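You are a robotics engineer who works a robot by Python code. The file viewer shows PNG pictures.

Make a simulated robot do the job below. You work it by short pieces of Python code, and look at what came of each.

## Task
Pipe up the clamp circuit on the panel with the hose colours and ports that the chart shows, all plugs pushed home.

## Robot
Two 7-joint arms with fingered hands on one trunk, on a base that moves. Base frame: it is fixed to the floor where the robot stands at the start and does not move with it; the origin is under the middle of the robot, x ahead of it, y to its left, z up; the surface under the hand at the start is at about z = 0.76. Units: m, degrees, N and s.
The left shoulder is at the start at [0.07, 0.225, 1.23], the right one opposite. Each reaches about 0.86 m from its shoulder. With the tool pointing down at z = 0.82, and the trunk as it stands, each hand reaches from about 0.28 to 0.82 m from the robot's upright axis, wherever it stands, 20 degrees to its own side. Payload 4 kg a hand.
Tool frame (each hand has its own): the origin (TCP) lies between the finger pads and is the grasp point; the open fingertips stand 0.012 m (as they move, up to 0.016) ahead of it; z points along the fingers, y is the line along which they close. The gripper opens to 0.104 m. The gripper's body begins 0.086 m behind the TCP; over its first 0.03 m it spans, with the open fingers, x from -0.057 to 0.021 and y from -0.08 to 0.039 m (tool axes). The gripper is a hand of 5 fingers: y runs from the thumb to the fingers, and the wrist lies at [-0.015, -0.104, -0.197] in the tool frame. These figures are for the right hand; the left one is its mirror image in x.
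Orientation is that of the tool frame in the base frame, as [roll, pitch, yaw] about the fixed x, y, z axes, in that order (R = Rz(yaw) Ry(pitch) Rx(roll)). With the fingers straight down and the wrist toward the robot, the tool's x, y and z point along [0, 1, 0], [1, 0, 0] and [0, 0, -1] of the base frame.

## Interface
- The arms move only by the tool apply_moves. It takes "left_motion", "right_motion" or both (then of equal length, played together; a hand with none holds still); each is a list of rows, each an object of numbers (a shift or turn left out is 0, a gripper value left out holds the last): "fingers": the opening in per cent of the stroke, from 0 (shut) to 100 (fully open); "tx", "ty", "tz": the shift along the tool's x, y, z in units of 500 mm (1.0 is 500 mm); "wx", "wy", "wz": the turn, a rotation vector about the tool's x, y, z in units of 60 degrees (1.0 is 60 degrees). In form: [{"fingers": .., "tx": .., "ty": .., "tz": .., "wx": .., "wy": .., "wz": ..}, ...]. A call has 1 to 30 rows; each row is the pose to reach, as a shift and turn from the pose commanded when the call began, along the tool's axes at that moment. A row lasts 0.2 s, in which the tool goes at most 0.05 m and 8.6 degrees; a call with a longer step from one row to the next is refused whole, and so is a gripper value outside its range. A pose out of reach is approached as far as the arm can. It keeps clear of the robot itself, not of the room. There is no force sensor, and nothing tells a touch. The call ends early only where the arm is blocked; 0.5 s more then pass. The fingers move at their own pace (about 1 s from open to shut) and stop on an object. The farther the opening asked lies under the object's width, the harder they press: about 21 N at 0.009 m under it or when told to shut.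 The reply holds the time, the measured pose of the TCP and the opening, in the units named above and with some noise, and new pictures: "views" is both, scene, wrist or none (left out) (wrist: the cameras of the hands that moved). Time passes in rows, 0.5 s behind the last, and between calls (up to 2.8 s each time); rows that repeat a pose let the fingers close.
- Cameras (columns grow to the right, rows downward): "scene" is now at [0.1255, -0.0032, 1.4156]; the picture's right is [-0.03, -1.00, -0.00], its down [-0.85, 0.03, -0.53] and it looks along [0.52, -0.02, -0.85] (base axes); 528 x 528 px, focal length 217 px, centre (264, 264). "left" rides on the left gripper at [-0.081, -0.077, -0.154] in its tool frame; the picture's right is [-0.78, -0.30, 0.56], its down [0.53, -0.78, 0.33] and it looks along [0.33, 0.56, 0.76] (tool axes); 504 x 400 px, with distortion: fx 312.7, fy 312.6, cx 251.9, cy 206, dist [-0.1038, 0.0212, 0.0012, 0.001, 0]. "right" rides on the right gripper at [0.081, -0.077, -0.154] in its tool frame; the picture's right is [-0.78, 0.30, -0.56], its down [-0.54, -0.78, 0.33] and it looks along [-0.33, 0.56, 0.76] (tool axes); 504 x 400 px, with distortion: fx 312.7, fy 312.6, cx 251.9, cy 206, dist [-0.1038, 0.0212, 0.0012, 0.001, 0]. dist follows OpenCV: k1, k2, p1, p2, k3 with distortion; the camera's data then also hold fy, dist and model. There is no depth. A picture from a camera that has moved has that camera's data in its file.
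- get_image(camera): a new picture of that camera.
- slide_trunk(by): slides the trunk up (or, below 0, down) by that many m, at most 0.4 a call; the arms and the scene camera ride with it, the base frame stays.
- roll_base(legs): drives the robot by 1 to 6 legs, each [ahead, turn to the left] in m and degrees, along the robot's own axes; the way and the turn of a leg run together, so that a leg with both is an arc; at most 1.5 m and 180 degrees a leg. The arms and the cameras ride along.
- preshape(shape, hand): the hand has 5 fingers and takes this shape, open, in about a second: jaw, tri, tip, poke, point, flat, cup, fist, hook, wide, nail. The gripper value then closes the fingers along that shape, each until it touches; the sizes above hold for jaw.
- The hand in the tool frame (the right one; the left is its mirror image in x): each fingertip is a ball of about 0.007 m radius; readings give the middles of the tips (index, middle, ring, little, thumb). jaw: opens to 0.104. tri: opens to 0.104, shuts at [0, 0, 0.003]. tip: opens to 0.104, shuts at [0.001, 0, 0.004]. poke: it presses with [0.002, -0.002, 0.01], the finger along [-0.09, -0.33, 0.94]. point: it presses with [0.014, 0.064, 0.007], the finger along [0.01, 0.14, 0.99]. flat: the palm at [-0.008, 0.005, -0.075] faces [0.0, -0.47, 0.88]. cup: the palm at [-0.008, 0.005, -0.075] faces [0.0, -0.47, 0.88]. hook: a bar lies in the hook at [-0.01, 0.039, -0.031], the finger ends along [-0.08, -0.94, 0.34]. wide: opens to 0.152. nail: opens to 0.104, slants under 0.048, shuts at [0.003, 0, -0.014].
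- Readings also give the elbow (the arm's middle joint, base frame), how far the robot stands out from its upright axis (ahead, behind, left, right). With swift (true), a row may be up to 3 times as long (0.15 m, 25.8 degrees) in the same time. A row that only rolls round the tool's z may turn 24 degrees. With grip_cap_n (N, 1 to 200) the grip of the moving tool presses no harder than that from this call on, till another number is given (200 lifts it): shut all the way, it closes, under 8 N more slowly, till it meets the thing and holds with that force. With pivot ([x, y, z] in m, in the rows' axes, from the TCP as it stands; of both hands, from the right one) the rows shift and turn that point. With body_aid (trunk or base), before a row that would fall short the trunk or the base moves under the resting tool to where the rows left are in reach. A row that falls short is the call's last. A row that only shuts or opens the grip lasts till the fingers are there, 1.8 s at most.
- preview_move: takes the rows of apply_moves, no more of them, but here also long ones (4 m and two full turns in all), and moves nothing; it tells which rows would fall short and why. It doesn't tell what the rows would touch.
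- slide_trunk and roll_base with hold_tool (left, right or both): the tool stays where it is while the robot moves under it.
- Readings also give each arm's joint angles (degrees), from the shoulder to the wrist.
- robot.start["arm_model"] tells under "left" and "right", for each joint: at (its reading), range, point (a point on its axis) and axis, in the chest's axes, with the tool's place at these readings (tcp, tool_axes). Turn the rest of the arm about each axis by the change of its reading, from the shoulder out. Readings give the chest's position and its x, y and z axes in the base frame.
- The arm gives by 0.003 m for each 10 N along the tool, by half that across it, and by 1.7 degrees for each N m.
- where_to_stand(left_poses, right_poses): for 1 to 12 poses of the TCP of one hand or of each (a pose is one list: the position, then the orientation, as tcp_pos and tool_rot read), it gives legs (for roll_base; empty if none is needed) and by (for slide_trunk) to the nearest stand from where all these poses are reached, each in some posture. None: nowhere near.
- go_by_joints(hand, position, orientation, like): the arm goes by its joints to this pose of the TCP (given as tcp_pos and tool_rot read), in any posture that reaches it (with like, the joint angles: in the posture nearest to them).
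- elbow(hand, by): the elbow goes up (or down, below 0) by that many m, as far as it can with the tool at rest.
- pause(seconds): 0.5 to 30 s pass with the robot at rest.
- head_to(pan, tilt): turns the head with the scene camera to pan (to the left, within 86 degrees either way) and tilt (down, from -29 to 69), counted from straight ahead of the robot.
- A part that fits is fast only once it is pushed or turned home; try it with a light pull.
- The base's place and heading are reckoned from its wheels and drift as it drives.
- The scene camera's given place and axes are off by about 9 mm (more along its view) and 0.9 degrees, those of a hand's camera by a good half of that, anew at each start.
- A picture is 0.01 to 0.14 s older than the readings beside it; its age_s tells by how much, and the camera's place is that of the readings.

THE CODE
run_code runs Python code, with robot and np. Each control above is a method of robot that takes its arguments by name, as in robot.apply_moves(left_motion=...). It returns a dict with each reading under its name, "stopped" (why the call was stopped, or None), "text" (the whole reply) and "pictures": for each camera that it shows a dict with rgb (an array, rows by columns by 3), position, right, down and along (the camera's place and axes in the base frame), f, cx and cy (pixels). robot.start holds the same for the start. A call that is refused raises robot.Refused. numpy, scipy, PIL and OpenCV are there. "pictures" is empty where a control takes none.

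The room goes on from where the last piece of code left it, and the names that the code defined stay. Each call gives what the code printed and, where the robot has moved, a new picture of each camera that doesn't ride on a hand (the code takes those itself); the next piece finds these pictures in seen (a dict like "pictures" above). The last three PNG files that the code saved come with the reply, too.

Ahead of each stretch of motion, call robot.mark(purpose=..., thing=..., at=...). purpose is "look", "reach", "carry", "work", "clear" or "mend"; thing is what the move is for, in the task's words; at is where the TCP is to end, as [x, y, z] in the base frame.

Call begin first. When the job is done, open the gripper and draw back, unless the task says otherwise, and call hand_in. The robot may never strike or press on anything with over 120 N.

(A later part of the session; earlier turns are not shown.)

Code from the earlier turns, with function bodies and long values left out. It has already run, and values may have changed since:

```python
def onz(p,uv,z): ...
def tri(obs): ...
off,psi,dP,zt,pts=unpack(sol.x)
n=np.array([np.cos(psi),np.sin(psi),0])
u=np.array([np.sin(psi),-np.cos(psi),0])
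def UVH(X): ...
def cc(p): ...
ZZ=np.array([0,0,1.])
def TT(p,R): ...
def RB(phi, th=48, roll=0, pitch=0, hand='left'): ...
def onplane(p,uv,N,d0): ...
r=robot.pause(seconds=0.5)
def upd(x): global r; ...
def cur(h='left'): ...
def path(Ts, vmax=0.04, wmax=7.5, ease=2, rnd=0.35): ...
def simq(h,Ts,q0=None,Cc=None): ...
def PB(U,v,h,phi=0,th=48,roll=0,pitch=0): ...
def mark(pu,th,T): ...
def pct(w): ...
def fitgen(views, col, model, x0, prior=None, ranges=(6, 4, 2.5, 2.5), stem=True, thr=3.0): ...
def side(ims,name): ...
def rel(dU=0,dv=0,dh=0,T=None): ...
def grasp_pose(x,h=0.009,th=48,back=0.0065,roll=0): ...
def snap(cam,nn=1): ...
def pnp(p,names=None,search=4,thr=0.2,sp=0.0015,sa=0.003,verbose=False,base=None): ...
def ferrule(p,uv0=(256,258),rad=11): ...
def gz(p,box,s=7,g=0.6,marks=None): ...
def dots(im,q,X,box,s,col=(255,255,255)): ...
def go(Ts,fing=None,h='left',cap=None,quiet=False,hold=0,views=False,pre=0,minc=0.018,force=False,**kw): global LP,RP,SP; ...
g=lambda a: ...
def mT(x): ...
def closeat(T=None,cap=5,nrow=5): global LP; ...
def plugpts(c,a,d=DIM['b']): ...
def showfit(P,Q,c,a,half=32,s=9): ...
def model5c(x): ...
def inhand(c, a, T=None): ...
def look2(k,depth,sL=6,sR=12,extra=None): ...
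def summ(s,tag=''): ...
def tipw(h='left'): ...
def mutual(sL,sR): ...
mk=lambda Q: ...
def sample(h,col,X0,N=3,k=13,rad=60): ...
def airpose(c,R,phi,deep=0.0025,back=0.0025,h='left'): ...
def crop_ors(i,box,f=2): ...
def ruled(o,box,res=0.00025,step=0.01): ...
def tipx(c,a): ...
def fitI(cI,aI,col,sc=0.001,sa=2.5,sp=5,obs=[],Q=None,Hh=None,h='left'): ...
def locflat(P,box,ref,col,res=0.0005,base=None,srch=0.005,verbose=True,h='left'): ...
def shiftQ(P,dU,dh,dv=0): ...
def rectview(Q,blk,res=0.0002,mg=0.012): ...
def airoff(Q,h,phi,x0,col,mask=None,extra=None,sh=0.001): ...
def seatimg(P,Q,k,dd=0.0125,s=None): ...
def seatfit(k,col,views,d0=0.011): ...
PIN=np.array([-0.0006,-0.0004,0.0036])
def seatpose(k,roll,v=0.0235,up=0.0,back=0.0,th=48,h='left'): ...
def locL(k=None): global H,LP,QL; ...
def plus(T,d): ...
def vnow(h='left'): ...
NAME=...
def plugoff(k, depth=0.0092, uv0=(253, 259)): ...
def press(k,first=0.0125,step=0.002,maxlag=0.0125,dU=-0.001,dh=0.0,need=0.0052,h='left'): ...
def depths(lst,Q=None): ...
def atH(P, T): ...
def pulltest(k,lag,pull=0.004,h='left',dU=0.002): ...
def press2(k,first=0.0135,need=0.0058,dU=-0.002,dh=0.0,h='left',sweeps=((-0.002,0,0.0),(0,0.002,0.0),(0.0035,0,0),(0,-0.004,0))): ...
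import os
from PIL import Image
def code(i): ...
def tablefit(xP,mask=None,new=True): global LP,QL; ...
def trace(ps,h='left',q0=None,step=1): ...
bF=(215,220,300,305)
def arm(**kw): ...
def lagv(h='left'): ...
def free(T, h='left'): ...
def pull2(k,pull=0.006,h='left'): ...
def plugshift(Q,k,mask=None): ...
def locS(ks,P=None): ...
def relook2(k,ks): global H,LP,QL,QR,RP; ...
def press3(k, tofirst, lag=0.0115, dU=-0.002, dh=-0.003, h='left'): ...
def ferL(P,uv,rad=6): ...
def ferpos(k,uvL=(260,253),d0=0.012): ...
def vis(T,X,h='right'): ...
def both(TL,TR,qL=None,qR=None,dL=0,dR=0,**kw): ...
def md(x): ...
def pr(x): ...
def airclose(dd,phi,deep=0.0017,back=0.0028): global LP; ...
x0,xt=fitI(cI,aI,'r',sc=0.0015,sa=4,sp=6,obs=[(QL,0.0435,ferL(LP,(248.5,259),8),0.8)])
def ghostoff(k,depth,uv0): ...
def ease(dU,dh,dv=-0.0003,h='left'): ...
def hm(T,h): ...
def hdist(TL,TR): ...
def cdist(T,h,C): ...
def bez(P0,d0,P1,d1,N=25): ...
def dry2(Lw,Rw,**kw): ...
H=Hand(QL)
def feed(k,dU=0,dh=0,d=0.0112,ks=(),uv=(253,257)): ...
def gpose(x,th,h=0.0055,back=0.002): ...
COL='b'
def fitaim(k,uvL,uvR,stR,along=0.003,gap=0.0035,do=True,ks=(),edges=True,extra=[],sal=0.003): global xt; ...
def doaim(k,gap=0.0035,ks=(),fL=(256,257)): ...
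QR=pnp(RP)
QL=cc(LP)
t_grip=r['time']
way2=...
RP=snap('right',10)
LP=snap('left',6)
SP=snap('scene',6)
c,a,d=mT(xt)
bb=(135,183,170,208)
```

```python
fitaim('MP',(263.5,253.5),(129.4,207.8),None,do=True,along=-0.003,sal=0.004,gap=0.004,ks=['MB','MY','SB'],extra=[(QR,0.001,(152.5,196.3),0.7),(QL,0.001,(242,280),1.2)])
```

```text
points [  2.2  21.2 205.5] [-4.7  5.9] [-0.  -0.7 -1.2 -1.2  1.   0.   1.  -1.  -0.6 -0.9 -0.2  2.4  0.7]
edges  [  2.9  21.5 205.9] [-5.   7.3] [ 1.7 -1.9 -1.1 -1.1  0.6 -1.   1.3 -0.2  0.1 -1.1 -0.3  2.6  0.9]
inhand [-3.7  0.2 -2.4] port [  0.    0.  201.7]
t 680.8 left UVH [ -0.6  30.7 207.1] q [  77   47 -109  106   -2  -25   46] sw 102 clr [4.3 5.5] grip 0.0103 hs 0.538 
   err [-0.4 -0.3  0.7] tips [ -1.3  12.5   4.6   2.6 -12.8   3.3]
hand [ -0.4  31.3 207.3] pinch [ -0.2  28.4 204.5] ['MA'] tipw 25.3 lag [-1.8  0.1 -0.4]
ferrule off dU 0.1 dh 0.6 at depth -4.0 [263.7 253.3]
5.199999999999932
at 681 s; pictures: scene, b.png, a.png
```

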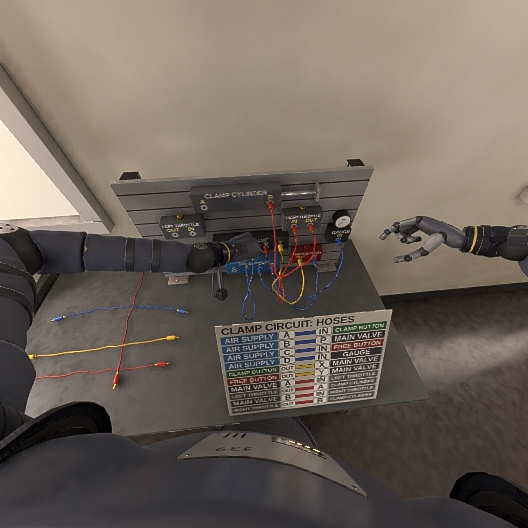

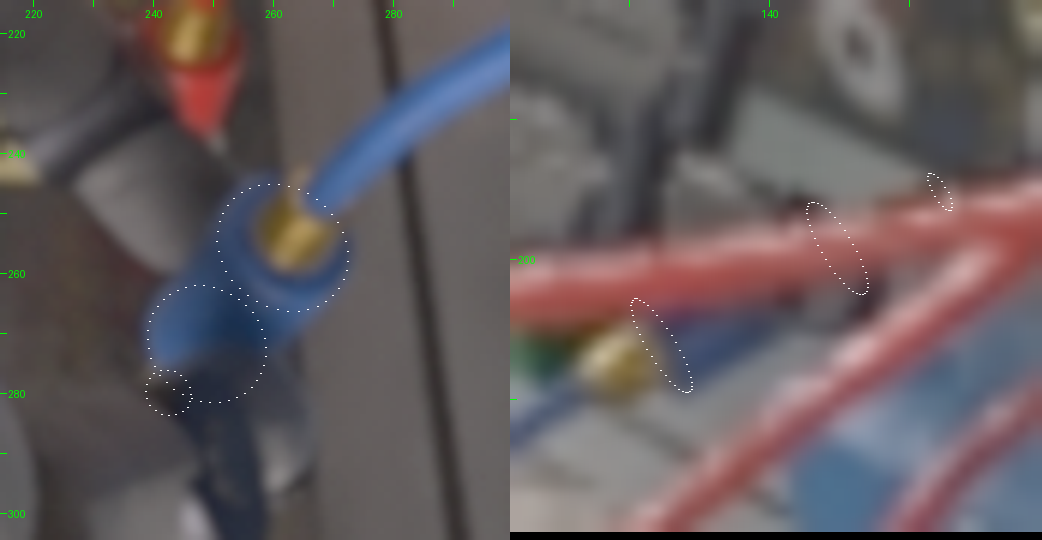

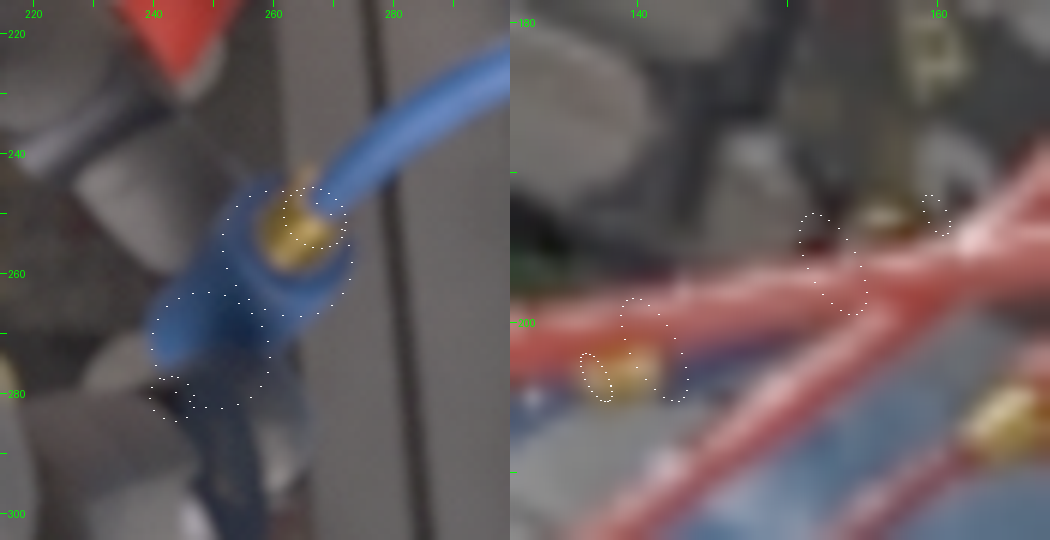

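```python
o=feed('MP',0.0,-0.0008,d=0.0122,ks=['MB','MY','SB'],uv=(263,253))
```

```text
t 682.3 left UVH [ -2.   19.1 206.7] q [  78   46 -109  104   -2  -23   45] sw 102 clr [5.4 4.3] grip 0.0102 hs 0.538 
   err [-1.3  0.7  0.4] tips [ -1.5  10.9   3.3   1.2 -11.2   2.6]
hand [ -0.6  18.8 207.5] pinch [ -0.3  17.2 205.1] ['MA'] tipw 22.1 lag [-0.5 -0.6 -0.8]
ferrule off dU nan dh nan at depth 5.5 [nan nan]
at 682 s; pictures: scene, a.png
```

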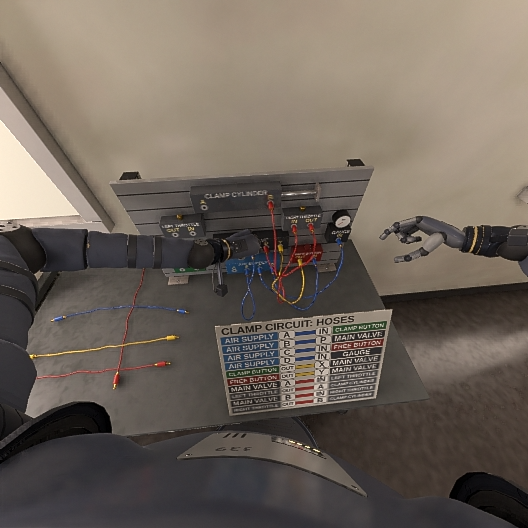

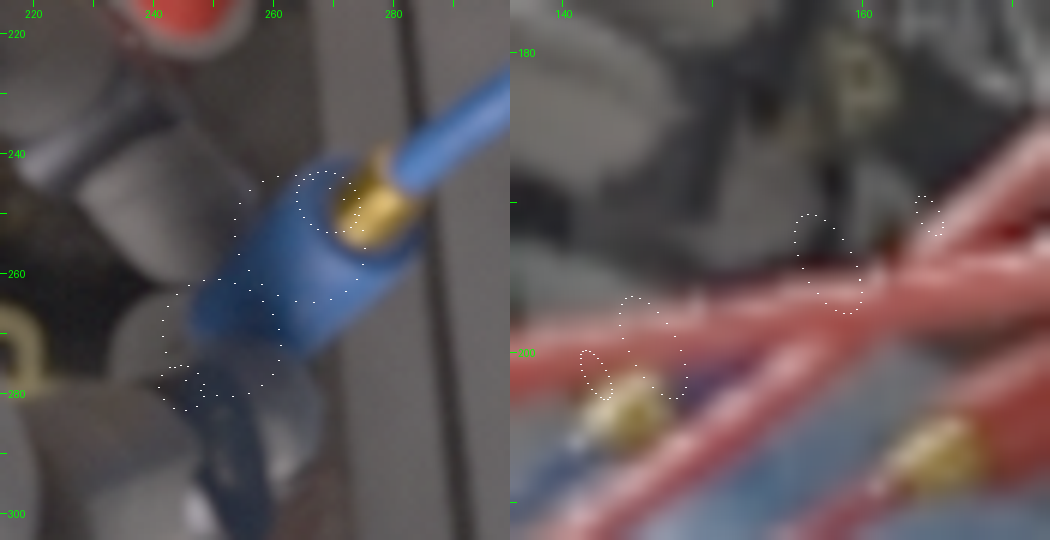

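```python
def regrip(k,uvL,uvR,roll,ks,deep=0.0006,droop=0.7):
    global LP
    relook2(k,ks)
    fL=ferrule(LP,uvL,8)[0] if COL=='b' else (ferL(LP,uvL,8) if COL=='r' else np.array(uvL))
    if uvR is not None: X,e=tri([(QL,fL),(QR,uvR)])
    else: X=onplane(QL,fL,n,(pts[k]-n*0.038)@n).reshape(3);e=0
    o=(UVH(X)-UVH(pts[k]));print('ferrule',np.round(o*1000,1),np.round(e,4));o[2]*=droop;o[0]*=droop
    pit=np.degrees(np.arctan2(-o[2],o[1]));s=(o[1]-0.0165+0.004)/o[1];Pn=pts[k]+u*o[0]*s-n*o[1]*s+ZZ*(o[2]*s-deep)
    R_=RB(0,48,roll,-4+pit);Tg=TT(Pn+cur()[:3,3]-H[:3,3]-R_@PIN,R_)
    mark('mend','plug in '+NAME[k]+', grip it again',Tg)
    go([free(Tg)],fing=pct(0.021),pre=2,views=True,vmax=0.004,wmax=4,minc=0.012)
    relook2(k,ks);print('want pinch',np.round(UVH(Pn)*1000,1),'pitch',round(pit,1));side(look2(k,0.0435-o[1]),'a.png');return o
o=regrip('MP',(278,249.5),(144.7,204),14,['MB','MY','SB'])
```

```text
hand [ -0.6  18.8 207.5] pinch [ -0.3  17.2 205.1] ['MA'] tipw 22.1 lag [-0.5 -0.6 -0.8]
ferrule [ 1.3 38.7 -5.6] [0.0002 0.0002]
t 685.1 left UVH [ -0.2  28.2 201.3] q [  65   48 -100  106  -23  -26   46] sw 95 clr [4.7 6.7] grip 0.0234 hs 0.538 
   err [ 0.4 -1.2  0.1] tips [  0.   17.6   4.4   0.  -18.1   2.9]
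hand [  0.7  28.  202. ] pinch [  1.1  25.3 199.7] ['MA'] tipw 35.7 lag [-0.8  0.7 -0.8]
want pinch [  0.6  26.2 198.5] pitch 5.8
at 685 s; pictures: scene, a.png
```

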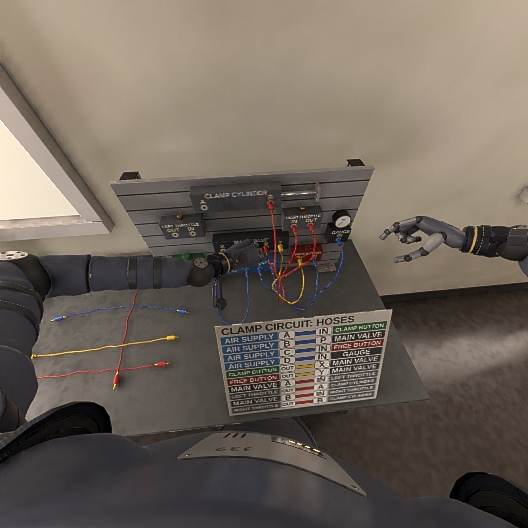

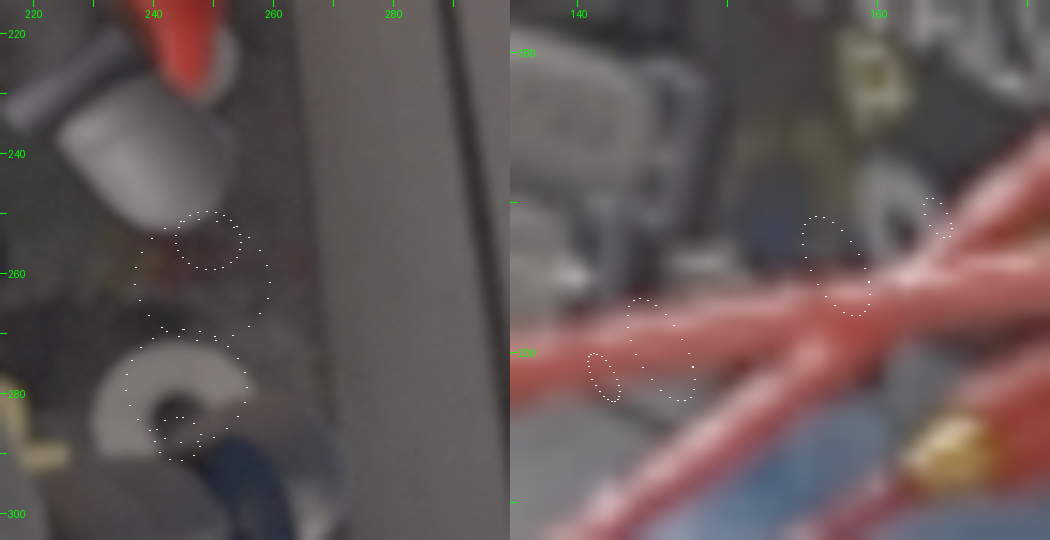

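```python
upd(robot.pause(seconds=1.0))
LP=snap('left',3);RP=snap('right',4);SP=snap('scene',6);QS=cc(SP);QR=pnp(RP);QL=pnp(LP)
side([Image.fromarray(g(LP['rgb'])).resize((756,600)),gz(RP,(30,200,230,380),s=5)],'a.png');gz(SP,(170,250,300,340),s=10).save('b.png');os.remove('t.png')
```

```text
at 686 s; pictures: scene, a.png, b.png
```

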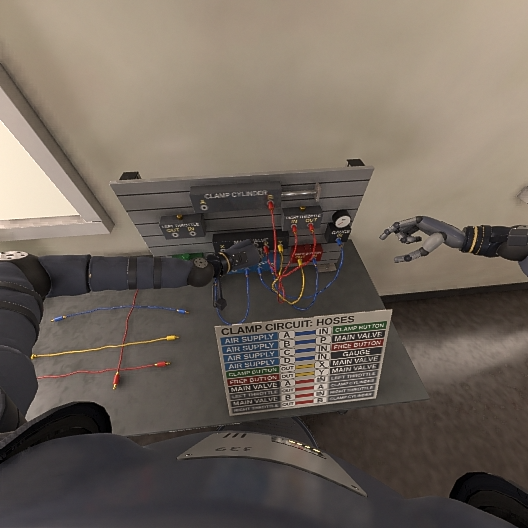

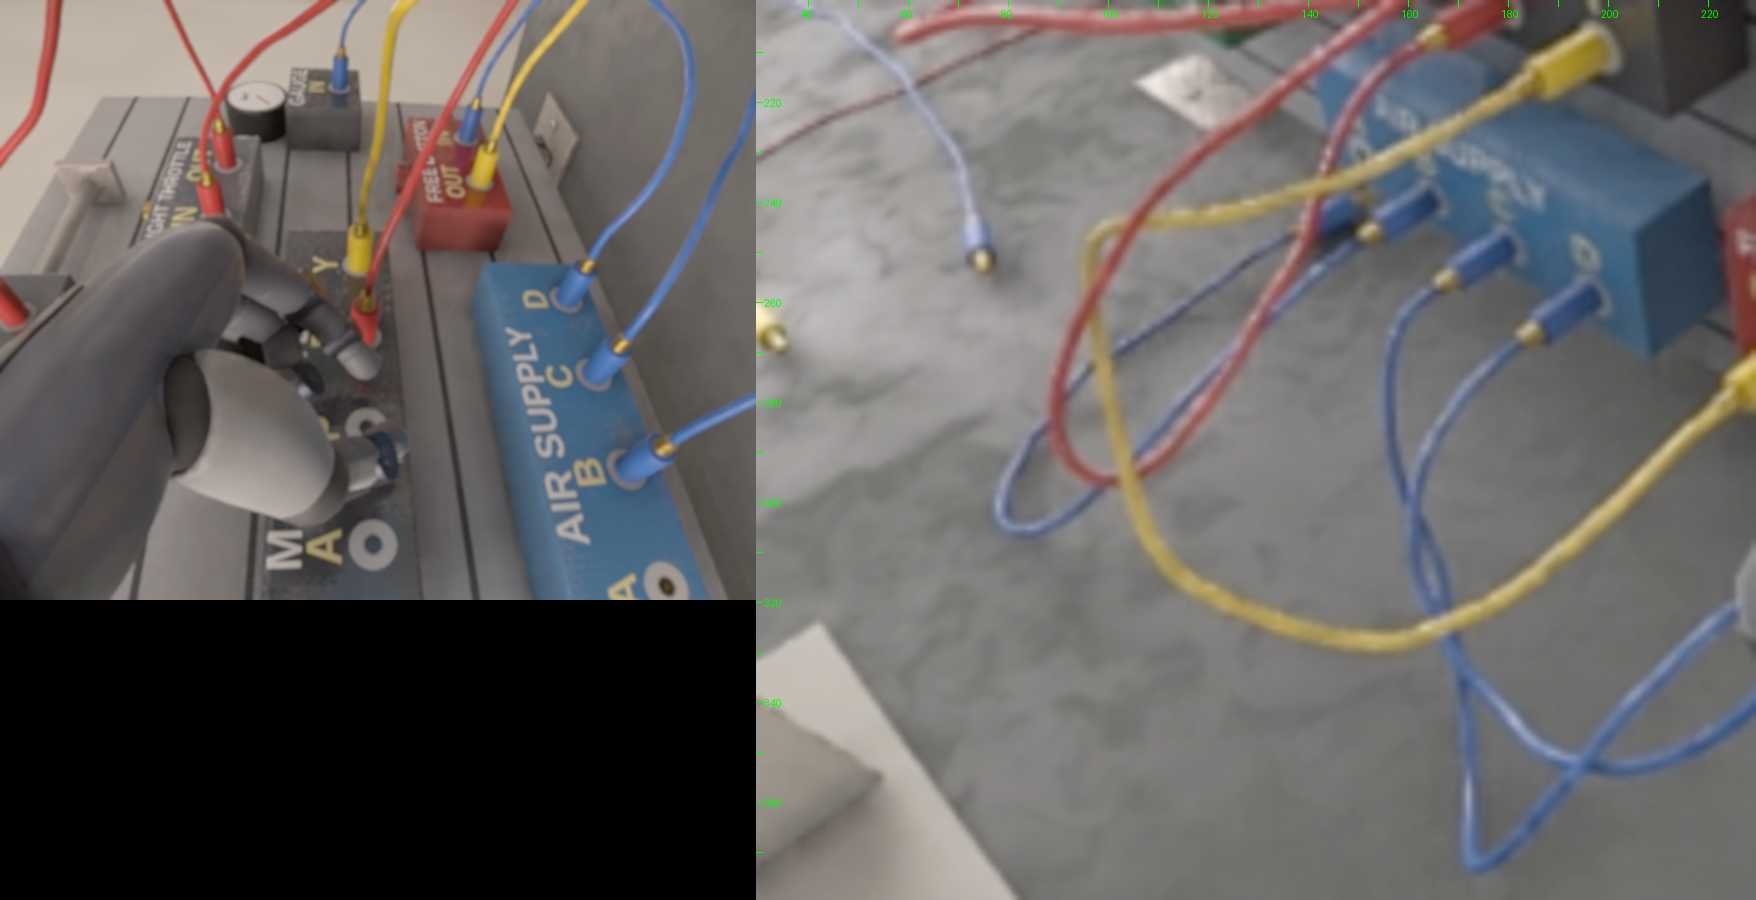

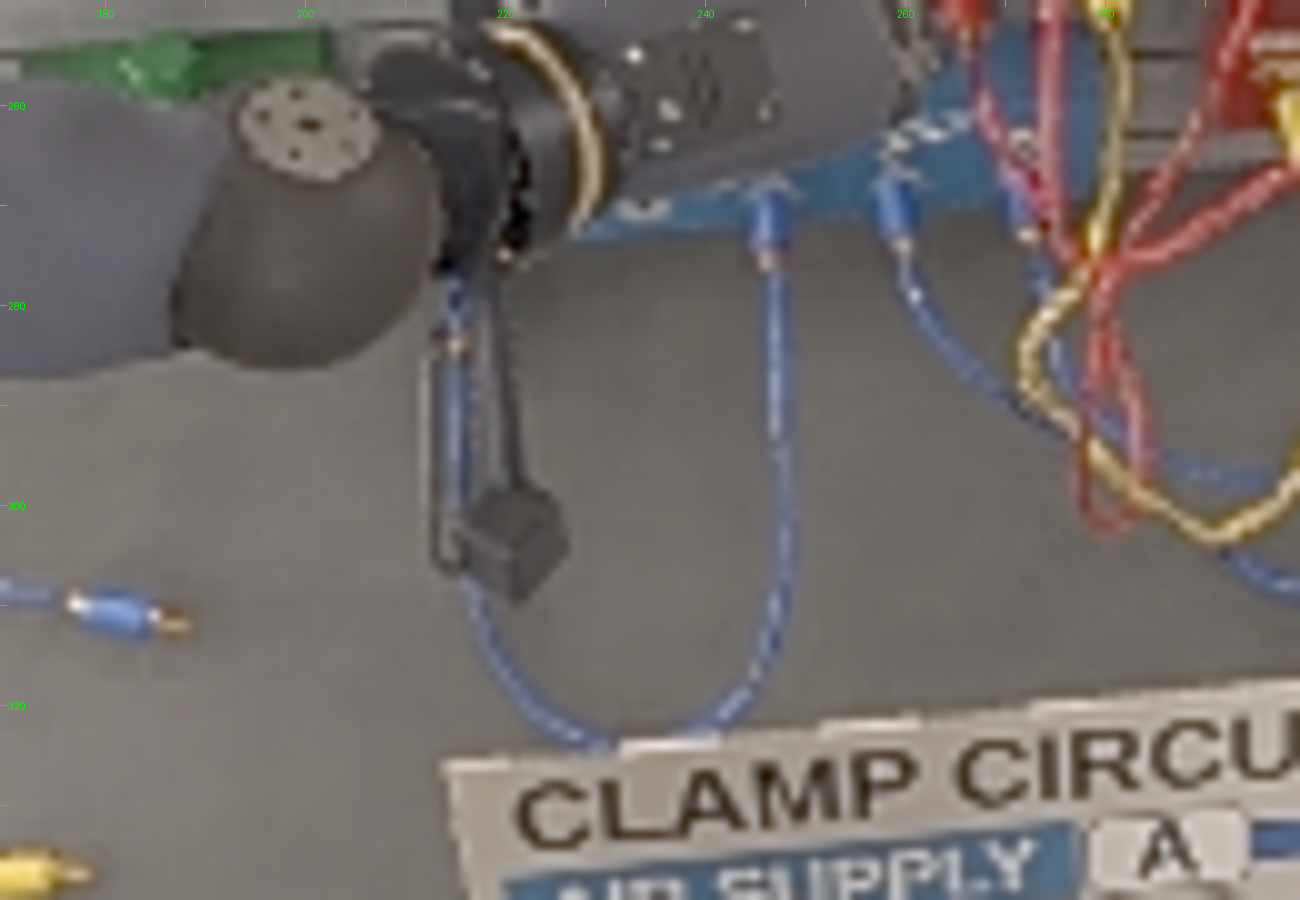

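```python
X,e=tri([(QS,(215,284)),(QR,(139.5,246.5))]);print(np.round(UVH(X)*1000,1),np.round(e,4))
print(np.round(UVH(onz(QS,(215,284),zt+0.0064))*1000,1),np.round(UVH(onz(QS,(215,300),zt+0.003))*1000,1),np.round(UVH(onz(QR,(145.5,242),zt+0.0064))*1000,1),np.round(UVH(onz(QR,(151,239),zt+0.0064))*1000,1),np.round(UVH(onz(QR,(125,255),zt+0.003))*1000,1))
gz(RP,(115,220,175,265),s=18).save('a.png');os.remove('t.png')
BLK={'S':(-0.1,0.1,0.07,0.129),'K':(-0.284,-0.177,0.10,0.175),'M':(-0.125,0.125,0.184,0.245),'L':(-0.26,-0.14,0.269,0.345),'R':(0.102,0.222,0.269,0.345),'C':(-0.15,0.09,0.355,0.425)}
def pdist(T,h='left'):
    A,ra=hm(T,h);p=UVH(A);out={'panel':np.where((np.abs(p[:,0])<0.35+ra)&(p[:,2]<0.433+ra),p[:,1]+0.04-ra,1).min()}
    for k,(u0,u1,h0,h1) in BLK.items(): out[k]=(np.sqrt(np.clip(np.maximum(u0-p[:,0],p[:,0]-u1),0,None)**2+np.clip(np.maximum(h0-p[:,2],p[:,2]-h1),0,None)**2+np.clip(p[:,1],0,None)**2)-ra).min()
    k=min(out,key=out.get);return k,round(out[k]*1000)
xP=np.array([-0.158,-0.012,0.]);Tg=grasp_pose(xP,h=0.0062,back=0.006,roll=2)
for dv,dh in ((0,0),(0.005,0.015),(0.015,0.035),(0.03,0.04)): print(dv,dh,pdist(rel(0,dv,dh,Tg)))
```

```text
[-160.    -6.2   -3. ] [0.0003 0.0003]
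[-158.     0.5    6.4] [-155.7   72.1    3. ] [-151.5  -20.5    6.4] [-150.9  -36.3    6.4] [-152.2   37.3    3. ]
0 0 ('K', 24)
0.005 0.015 ('K', 18)
0.015 0.035 ('K', 26)
0.03 0.04 ('K', 34)
at 686 s; pictures: a.png
```

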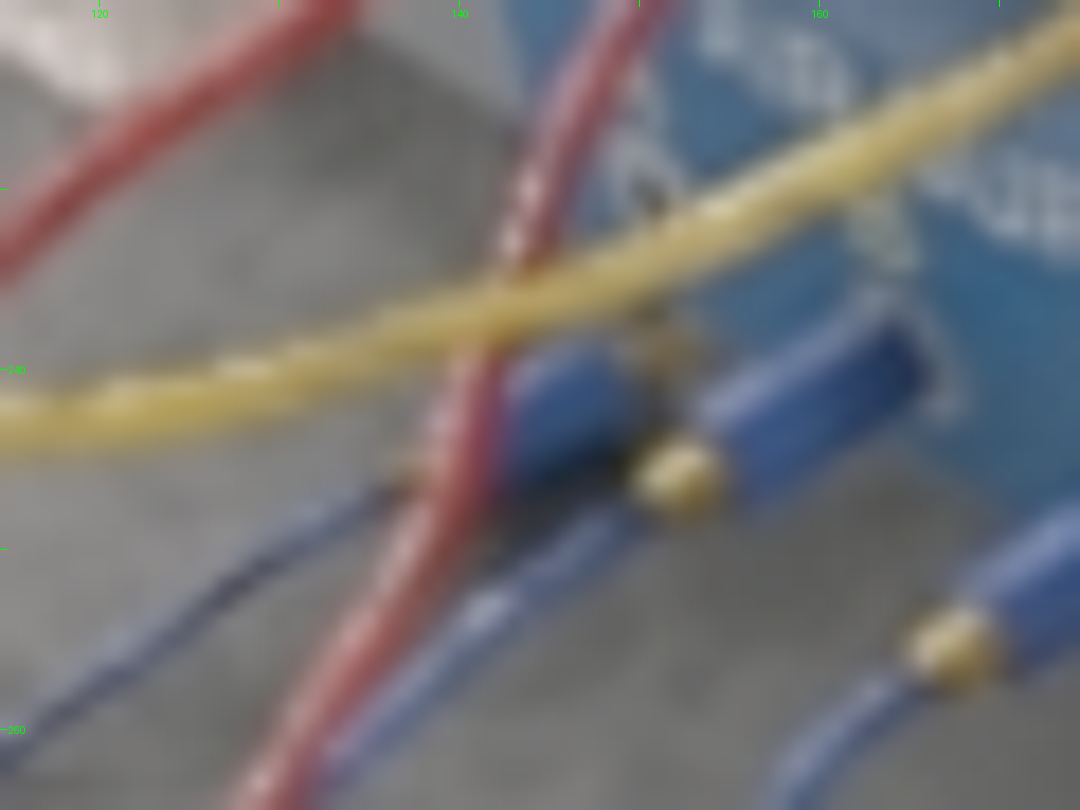

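```python
xP=np.array([-0.156,-0.017,-1.]);Tg=grasp_pose(xP,h=0.0062,back=0.006,roll=2);Th=rel(0,0.016,0.036,Tg)
way=[PB(-0.03,0.05,0.205,0,48,12),PB(-0.13,0.05,0.15,0,48,6),Th]
ps=path([cur()]+way+[Tg]);summ(simq('left',ps));print([pdist(T) for T in ps])
mark('mend','fallen blue plug, take it again',Tg)
go([free(T) for T in way],views=True,fing=pct(0.022),vmax=0.035)
x1,i1=tablefit(xP)
side([i1,Image.fromarray(g(LP['rgb'])).resize((756,600))],'a.png')
```

```text
n 10 ok True margin [ 86  63  44  33  99  89 114] clr [3.9 2.4] sw [96, 98, 100, 102, 103, 102, 97, 85, 75, 71] 71 q [ 20  40 -47  69 -64  13  45] dqmax 17
[('M', 26), ('M', 35), ('M', 40), ('M', 45), ('M', 40), ('M', 29), ('K', 27), ('K', 22), ('K', 17), ('panel', 20)]
t 688.7 left UVH [-154.6    3.8   44. ] q [ 30  50 -67  81 -58   2  53] sw 88 clr [19.1  3.9] grip 0.0244 hs 0.537 
   err [ 0.8 -0.5  0.9] tips [  0.   17.6   4.4  -0.1 -19.6   3.6]
fit [-0.1537 -0.018  -4.4755] sd [0.0001 0.0003 0.6652] rms 0.22 inhand [ 18.9   0.3 -36.3]
at 689 s; pictures: scene, a.png
```

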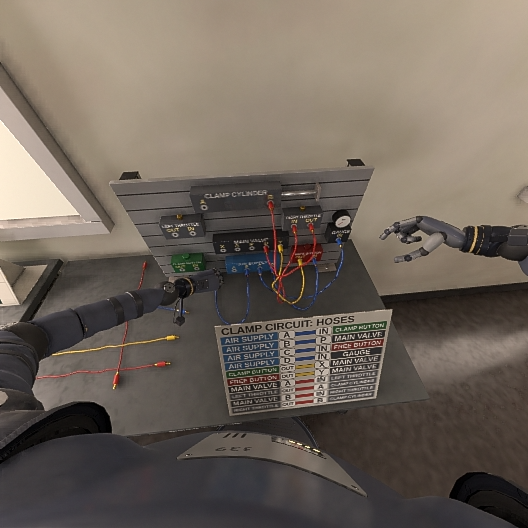

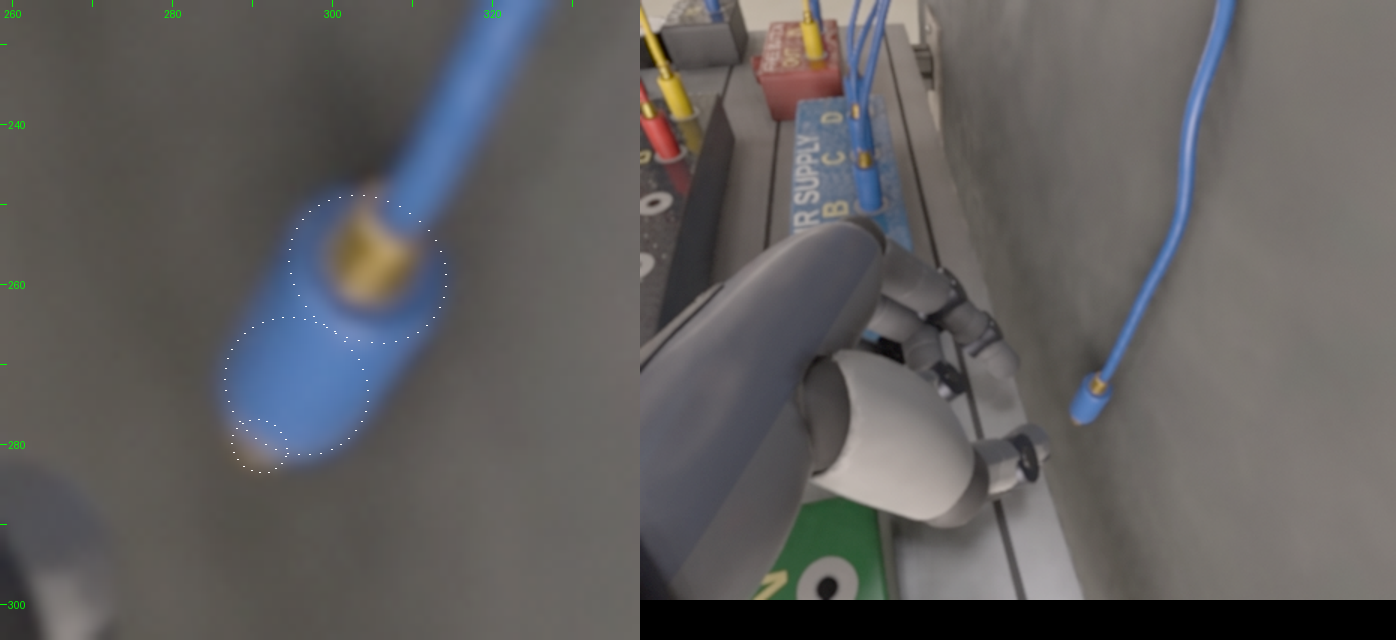

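```python
o=fitgen([(QL,None,None)],COL,model5c,np.r_[x1,0.0055,0],prior=lambda x:np.r_[(x[3]-0.0055)/0.0012,x[4]/2],stem=False);print(o[0],o[1]);x1=o[0][:3]
Tg=grasp_pose(x1,h=0.0066,back=0.0062,roll=2)
way2=[rel(0,0.014,0.03,Tg),PB(-0.13,0.045,0.11,0,48,6,3),PB(-0.08,0.052,0.18,0,48,10,0),PB(-0.001,0.052,0.207,0,48,14,-5)]
s=trace(path([cur(),rel(0,0.005,0.014,Tg),Tg],vmax=0.01));s=trace(path([Tg]+way2,vmax=0.025),q0=s[-1][0])
go([free(rel(0,0.005,0.014,Tg)),free(Tg)],views=True,vmax=0.01,minc=0.012)
LP=snap('left',2);QL=cc(LP);c,a,d=model5c(o[0]);f0=ferrule(LP,(255,259),7)[0];print(inhand(c,a),f0,np.round(lagv()*1000,1));showfit(LP,QL,c,a,half=45,s=7).save('a.png')
```

```text
[-0.1537 -0.0178 -4.1163  0.005   0.3767] [0.0006 0.0016 1.2908 0.0006 1.2062]
0 [-155    3   42] True [ 29  50 -65  80 -58   3  52] [19.4  3.8] 86
1 [-154    0   37] True [ 27  48 -61  78 -59   6  50] [19.6  3.5] 83
2 [-154   -3   29] True [ 25  46 -56  75 -59  10  47] [20.   3.1] 80
3 [-154   -6   22] True [ 23  44 -53  73 -58  13  43] [20.2  2.7] 77
4 [-154   -9   14] True [ 23  42 -51  70 -58  15  41] [20.3  2.3] 74
5 [-154  -11    9] True [ 22  41 -49  68 -57  16  39] [20.3  2.1] 73
6 [-154  -12    7] True [ 22  40 -49  67 -57  16  38] [20.3  2.1] 72
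0 [-154   -8   14] True [ 22  42 -50  70 -58  15  40] [20.3  2.4] 74
1 [-153   -1   28] True [ 23  46 -54  75 -59  11  45] [20.1  3.1] 78
2 [-150   10   49] True [ 26  50 -61  82 -60   5  52] [19.2  4.3] 84
3 [-143   21   69] True [ 32  54 -71  88 -60  -2  57] [17.6  5.7] 91
4 [-137   33   89] True [ 38  58 -80  94 -55  -9  58] [15.6  7. ] 96
5 [-128   42  109] True [ 43  60 -87 100 -49 -14  55] [13.6  8.1] 99
6 [-116   47  129] True [ 48  60 -91 103 -42 -17  51] [11.7  8.5] 100
7 [-102   49  149] True [ 54  60 -95 107 -35 -18  48] [9.9 8.6] 100
8 [-87  51 168] True [ 58  60 -98 109 -29 -20  45] [8.  8.7] 100
9 [-68  52 182] True [  63   58 -101  111  -23  -22   43] [6.  8.6] 99
10 [-46  52 191] True [  66   56 -102  111  -19  -23   42] [4.1 8.4] 99
11 [-24  52 199] True [  68   53 -103  111  -15  -25   42] [2.7 8.3] 98
12 [ -9  52 204] True [  69   51 -104  110  -12  -26   42] [2.2 8.1] 97
13 [ -1  52 207] True [  70   50 -104  110  -11  -26   42] [2.2 8.1] 97
t 690.3 left UVH [-152.9  -13.3    7.8] q [ 22  40 -48  68 -60  17  40] sw 72 clr [20.2  2. ] grip 0.0242 hs 0.538 
   err [-0.1 -0.9 -0.6] tips [  0.   17.6   4.4   0.6 -18.1   2.1]
[ 1.8 -1.  -0.9] [254.6697 256.107 ] [-1.3  1.9 -1.3]
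at 690 s; pictures: scene, a.png
```

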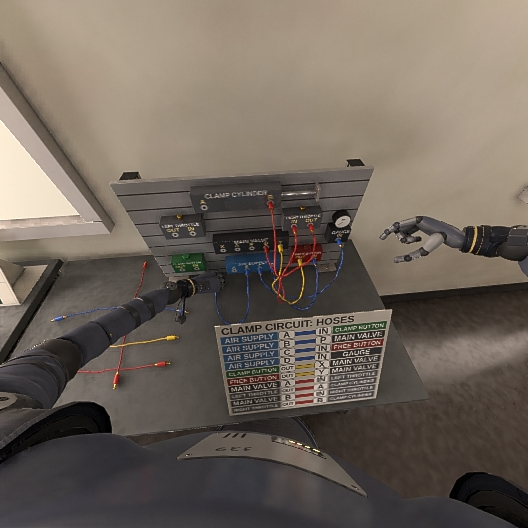

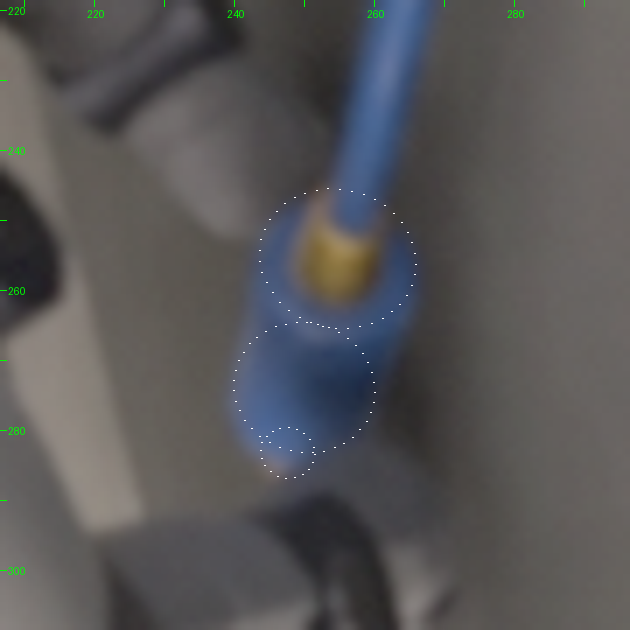

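```python
closeat(rel(0,0.0015,0.0),cap=5,nrow=5);t_grip=r['time'];f0=ferrule(LP,(255,256),7)[0];print(tipw(),np.round(lagv()*1000,1),f0);i0=gz(LP,bF,s=5);os.remove('t.png');i0.save('a.png')
if 20<tipw()<24.3 and r['left_grip_width']<0.012 and f0[0]<256.5:
    way2[0]=rel(0,0.014,0.03)
    mark('carry','blue hose plug to MAIN VALVE P',way2[-1])
    go([free(T) for T in way2],views=True,vmax=0.028,wmax=7,minc=0.012);print(tipw(),r['time']-t_grip)
    relook2('MP',['MB','MY','SC']);side([i0]+look2('MP',-0.02),'a.png')
```

```text
t 691.8 left UVH [-153.1  -10.8    9.7] q [ 22  40 -48  68 -60  16  40] sw 72 clr [20.2  2.2] grip 0.004 hs 0.538 
tips [ -0.1  10.5   5.9   0.8 -12.5   2.5]
23.0 [-1.   0.9 -3.2] [255.6852 257.5724]
t 694.8 left UVH [ -0.8  50.3 208.2] q [  71   49 -105  110  -11  -27   43] sw 98 clr [2.3 7.9] grip 0.0055 hs 0.539 
   err [-0.8 -0.8 -2. ] tips [ -0.1  10.5   5.9   1.2 -12.6   3.2]
23.1 3.0
hand [  0.4  48.8 208.2] pinch [  0.   45.3 205.1] ['MA'] tipw 23.1 lag [-0.6  0.8 -0.7]
at 695 s; pictures: scene, a.png
```

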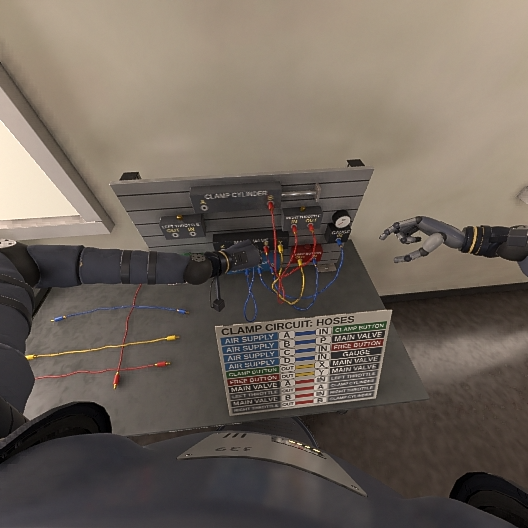

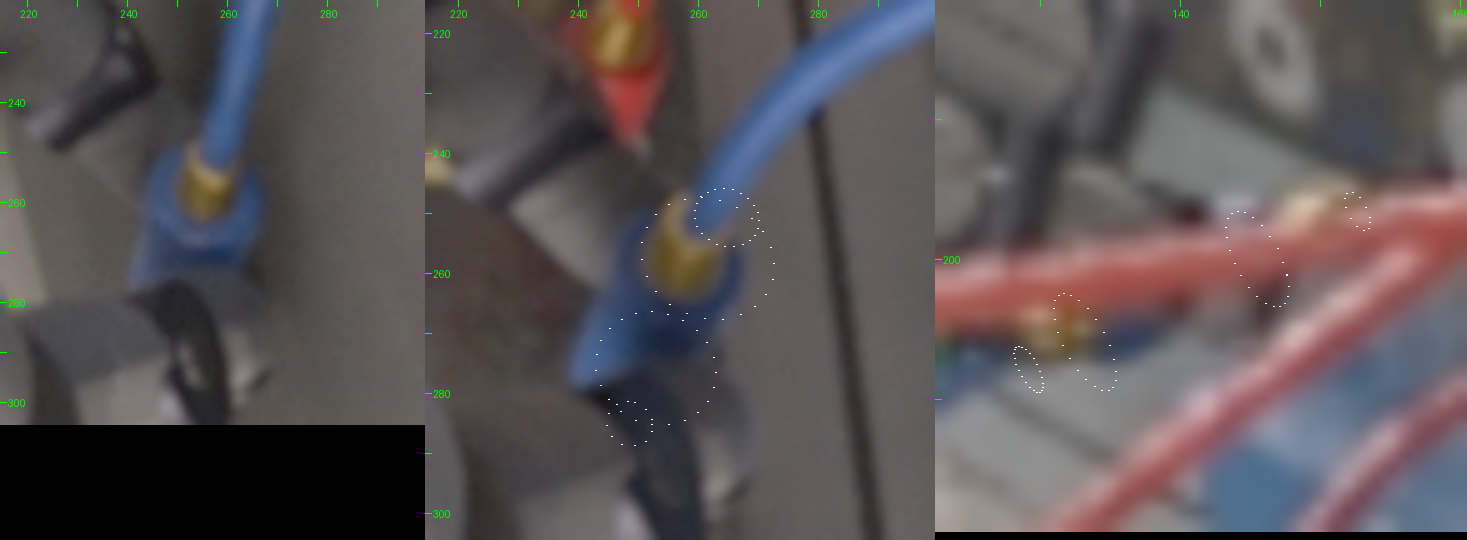

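```python
fitaim('MP',(257.5,257.5),(131.3,205),(149.8,196.3),along=0.003,ks=['MB','MY','SB'])
```

```text
points [ -0.8  17.9 204.1] [-0.3 -1. ] [ 0.  -0.6  0.1 -0.5  0.5 -0.2 -1.2 -0.1 -0.9  0.5  0.3]
edges  [ -0.8  18.1 203.9] [ 0.2 -0.4] [ 1.4 -1.4  0.2  0.2  0.3  0.2 -1.1 -0.4 -1.   0.4  0.4]
inhand [ 0.2 -0.8 -0.7] port [  0.    0.  201.7]
t 696.2 left UVH [  0.6  35.5 206.6] q [  71   48 -104  107  -11  -24   43] sw 98 clr [3.8 6.5] grip 0.0055 hs 0.539 
   err [ 0.6 -0.3  1. ] tips [ -0.1  10.5   5.9   1.2 -12.6   3.2]
hand [  1.1  35.7 206.1] pinch [  0.7  32.2 203. ] ['MA'] tipw 23.1 lag [-1.2  1.1 -1.7]
ferrule off dU -0.1 dh 0.7 at depth -3.5 [257.1 257.9]
4.400000000000091
at 696 s; pictures: scene, b.png, a.png
```

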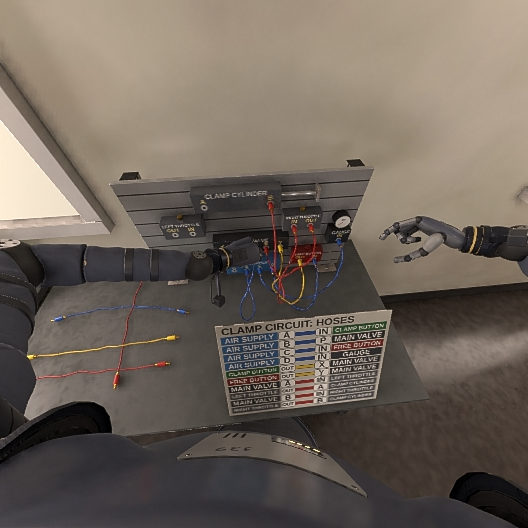

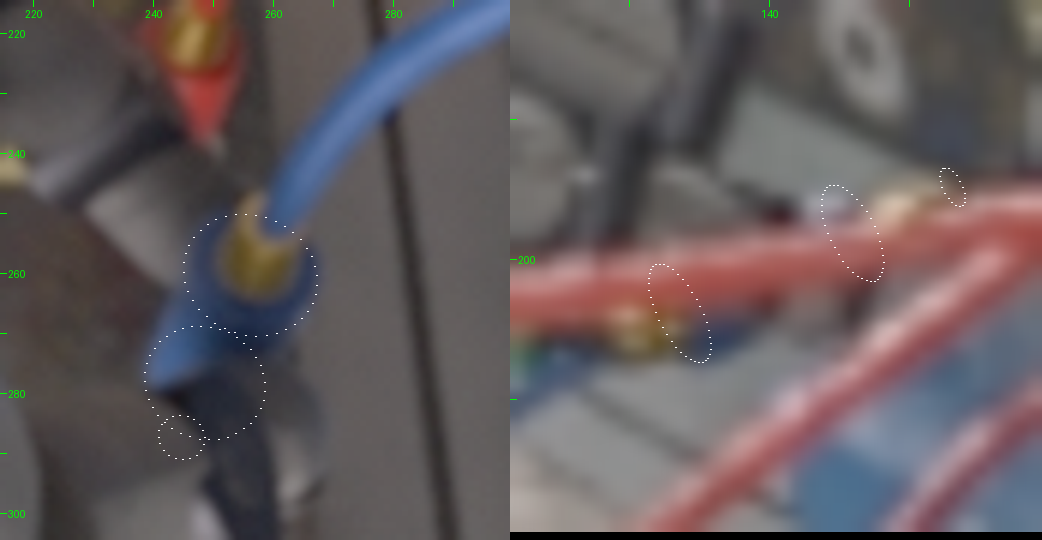

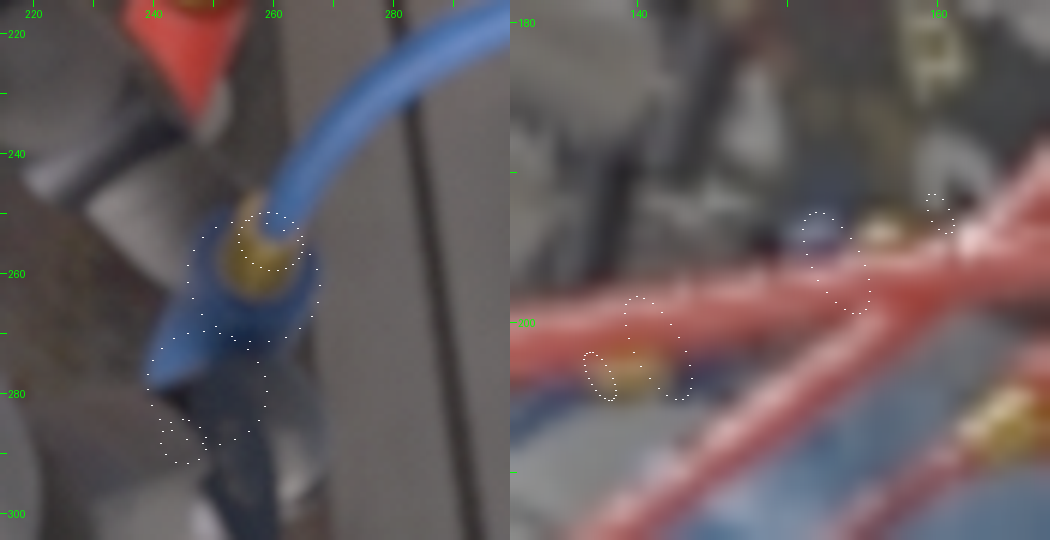

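```python
def feed(k,dU=0,dh=0,d=0.008,ks=(),uv=(253,257),dep=0.0035):
    mark('work','push the plug into '+NAME[k],rel(0,-0.018,0))
    go([rel(dU,-d,dh)],views=True,vmax=0.004,cap=5)
    relook2(k,ks);o=ghostoff(k,dep,uv);side(look2(k,dep),'a.png');return o
o=feed('MP',0.0,0.0,ks=['MB','MY','SB'],uv=(257,258))
```

```text
t 697.7 left UVH [  0.   28.1 205.6] q [  71   48 -104  105  -11  -23   43] sw 98 clr [4.5 5.8] grip 0.0057 hs 0.539 
   err [-0.6  0.6 -1. ] tips [ -0.1  10.5   5.9  -0.2 -13.4   2.7]
hand [  0.8  28.3 206.2] pinch [  0.1  25.5 202.7] ['MA'] tipw 23.9 lag [-0.6  0.5 -0.7]
ferrule off dU 0.1 dh 0.2 at depth 3.5 [258.2 256.8]
at 698 s; pictures: scene, a.png
```

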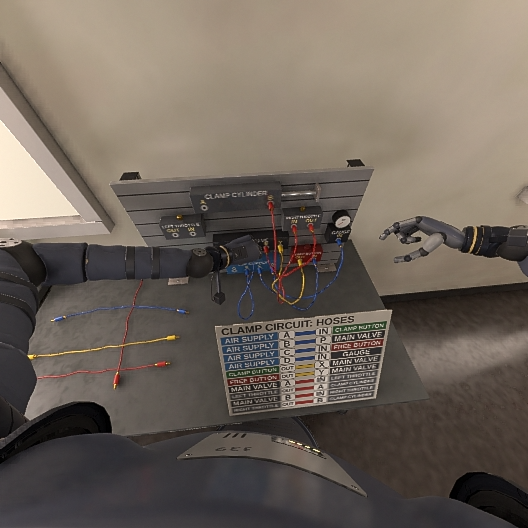

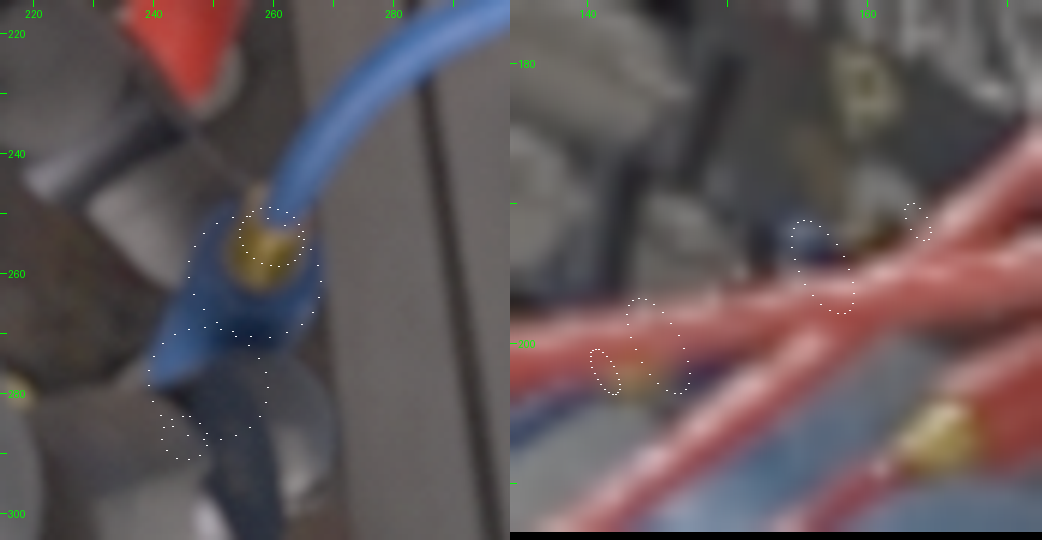

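```python
press3('MP',0.0058,lag=0.0115,dU=-0.003,dh=-0.0012)
relook2('MP',['MB','MY','SB']);ghostoff('MP',0.0093,(260,254));ghostoff('MP',0.0128,(260,254));side(look2('MP',0.0128),'a.png')
```

```text
adv 9.9 lag [-2.8 -8.9 -3.8] at [ -0.8  18.2 207.5] tips [ -2.2   9.5   4.2   0.3 -10.8   3.2]
hand [  0.   16.8 206.8] pinch [  0.2  15.  203.4] ['MA'] tipw 20.3 lag [-2.8 -8.9 -3.8]
ferrule off dU -1.5 dh -0.6 at depth 9.3 [263. 253.]
ferrule off dU 0.5 dh -1.5 at depth 12.8 [263. 253.]
at 699 s; pictures: scene, a.png
```

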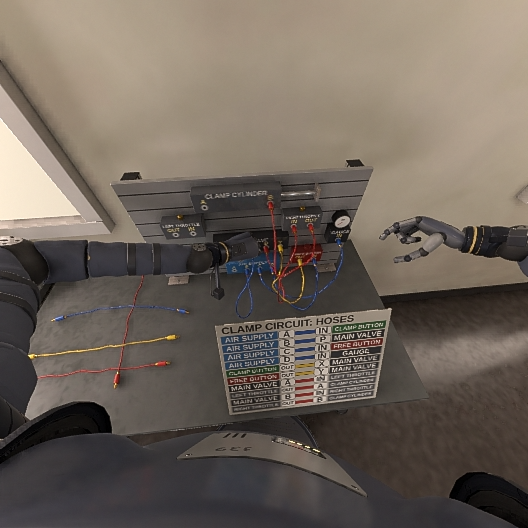

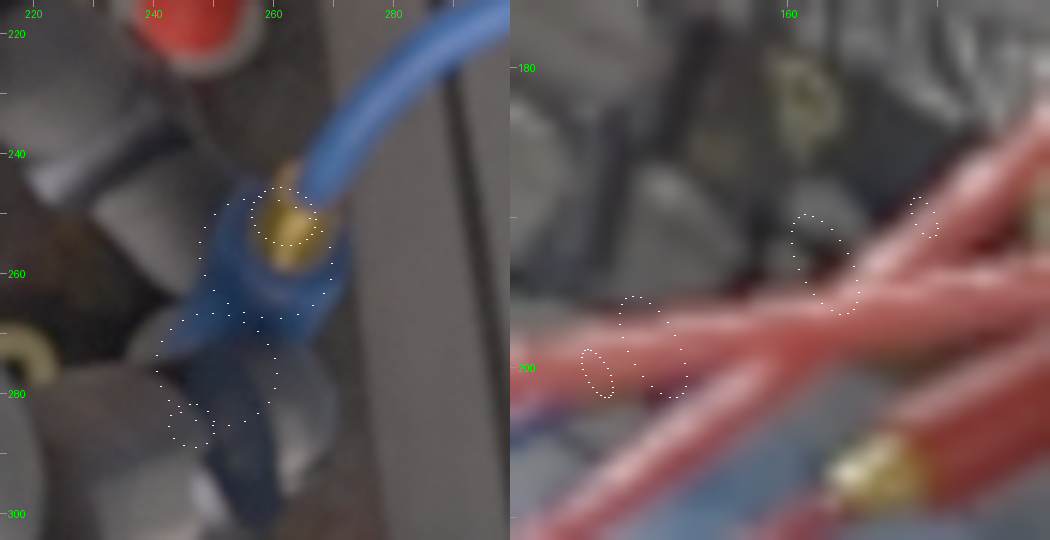

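```python
adv=ease(0.0004,0.0010,dv=-0.0025)
relook2('MP',['MB','MY','SB']);ghostoff('MP',0.0093,(262,253));ghostoff('MP',0.0128,(262,253));side(look2('MP',0.0128),'a.png')
```

```text
adv 0.8 lag [ -2.5 -10.5  -2.8] tipw 19.7
hand [  0.1  15.  207.7] pinch [  0.4  14.  203.9] ['MA'] tipw 19.7 lag [ -2.5 -10.5  -2.8]
ferrule off dU -1.3 dh -0.1 at depth 9.3 [264.6 251.2]
ferrule off dU 0.7 dh -1.1 at depth 12.8 [264.6 251.2]
at 700 s; pictures: scene, a.png
```

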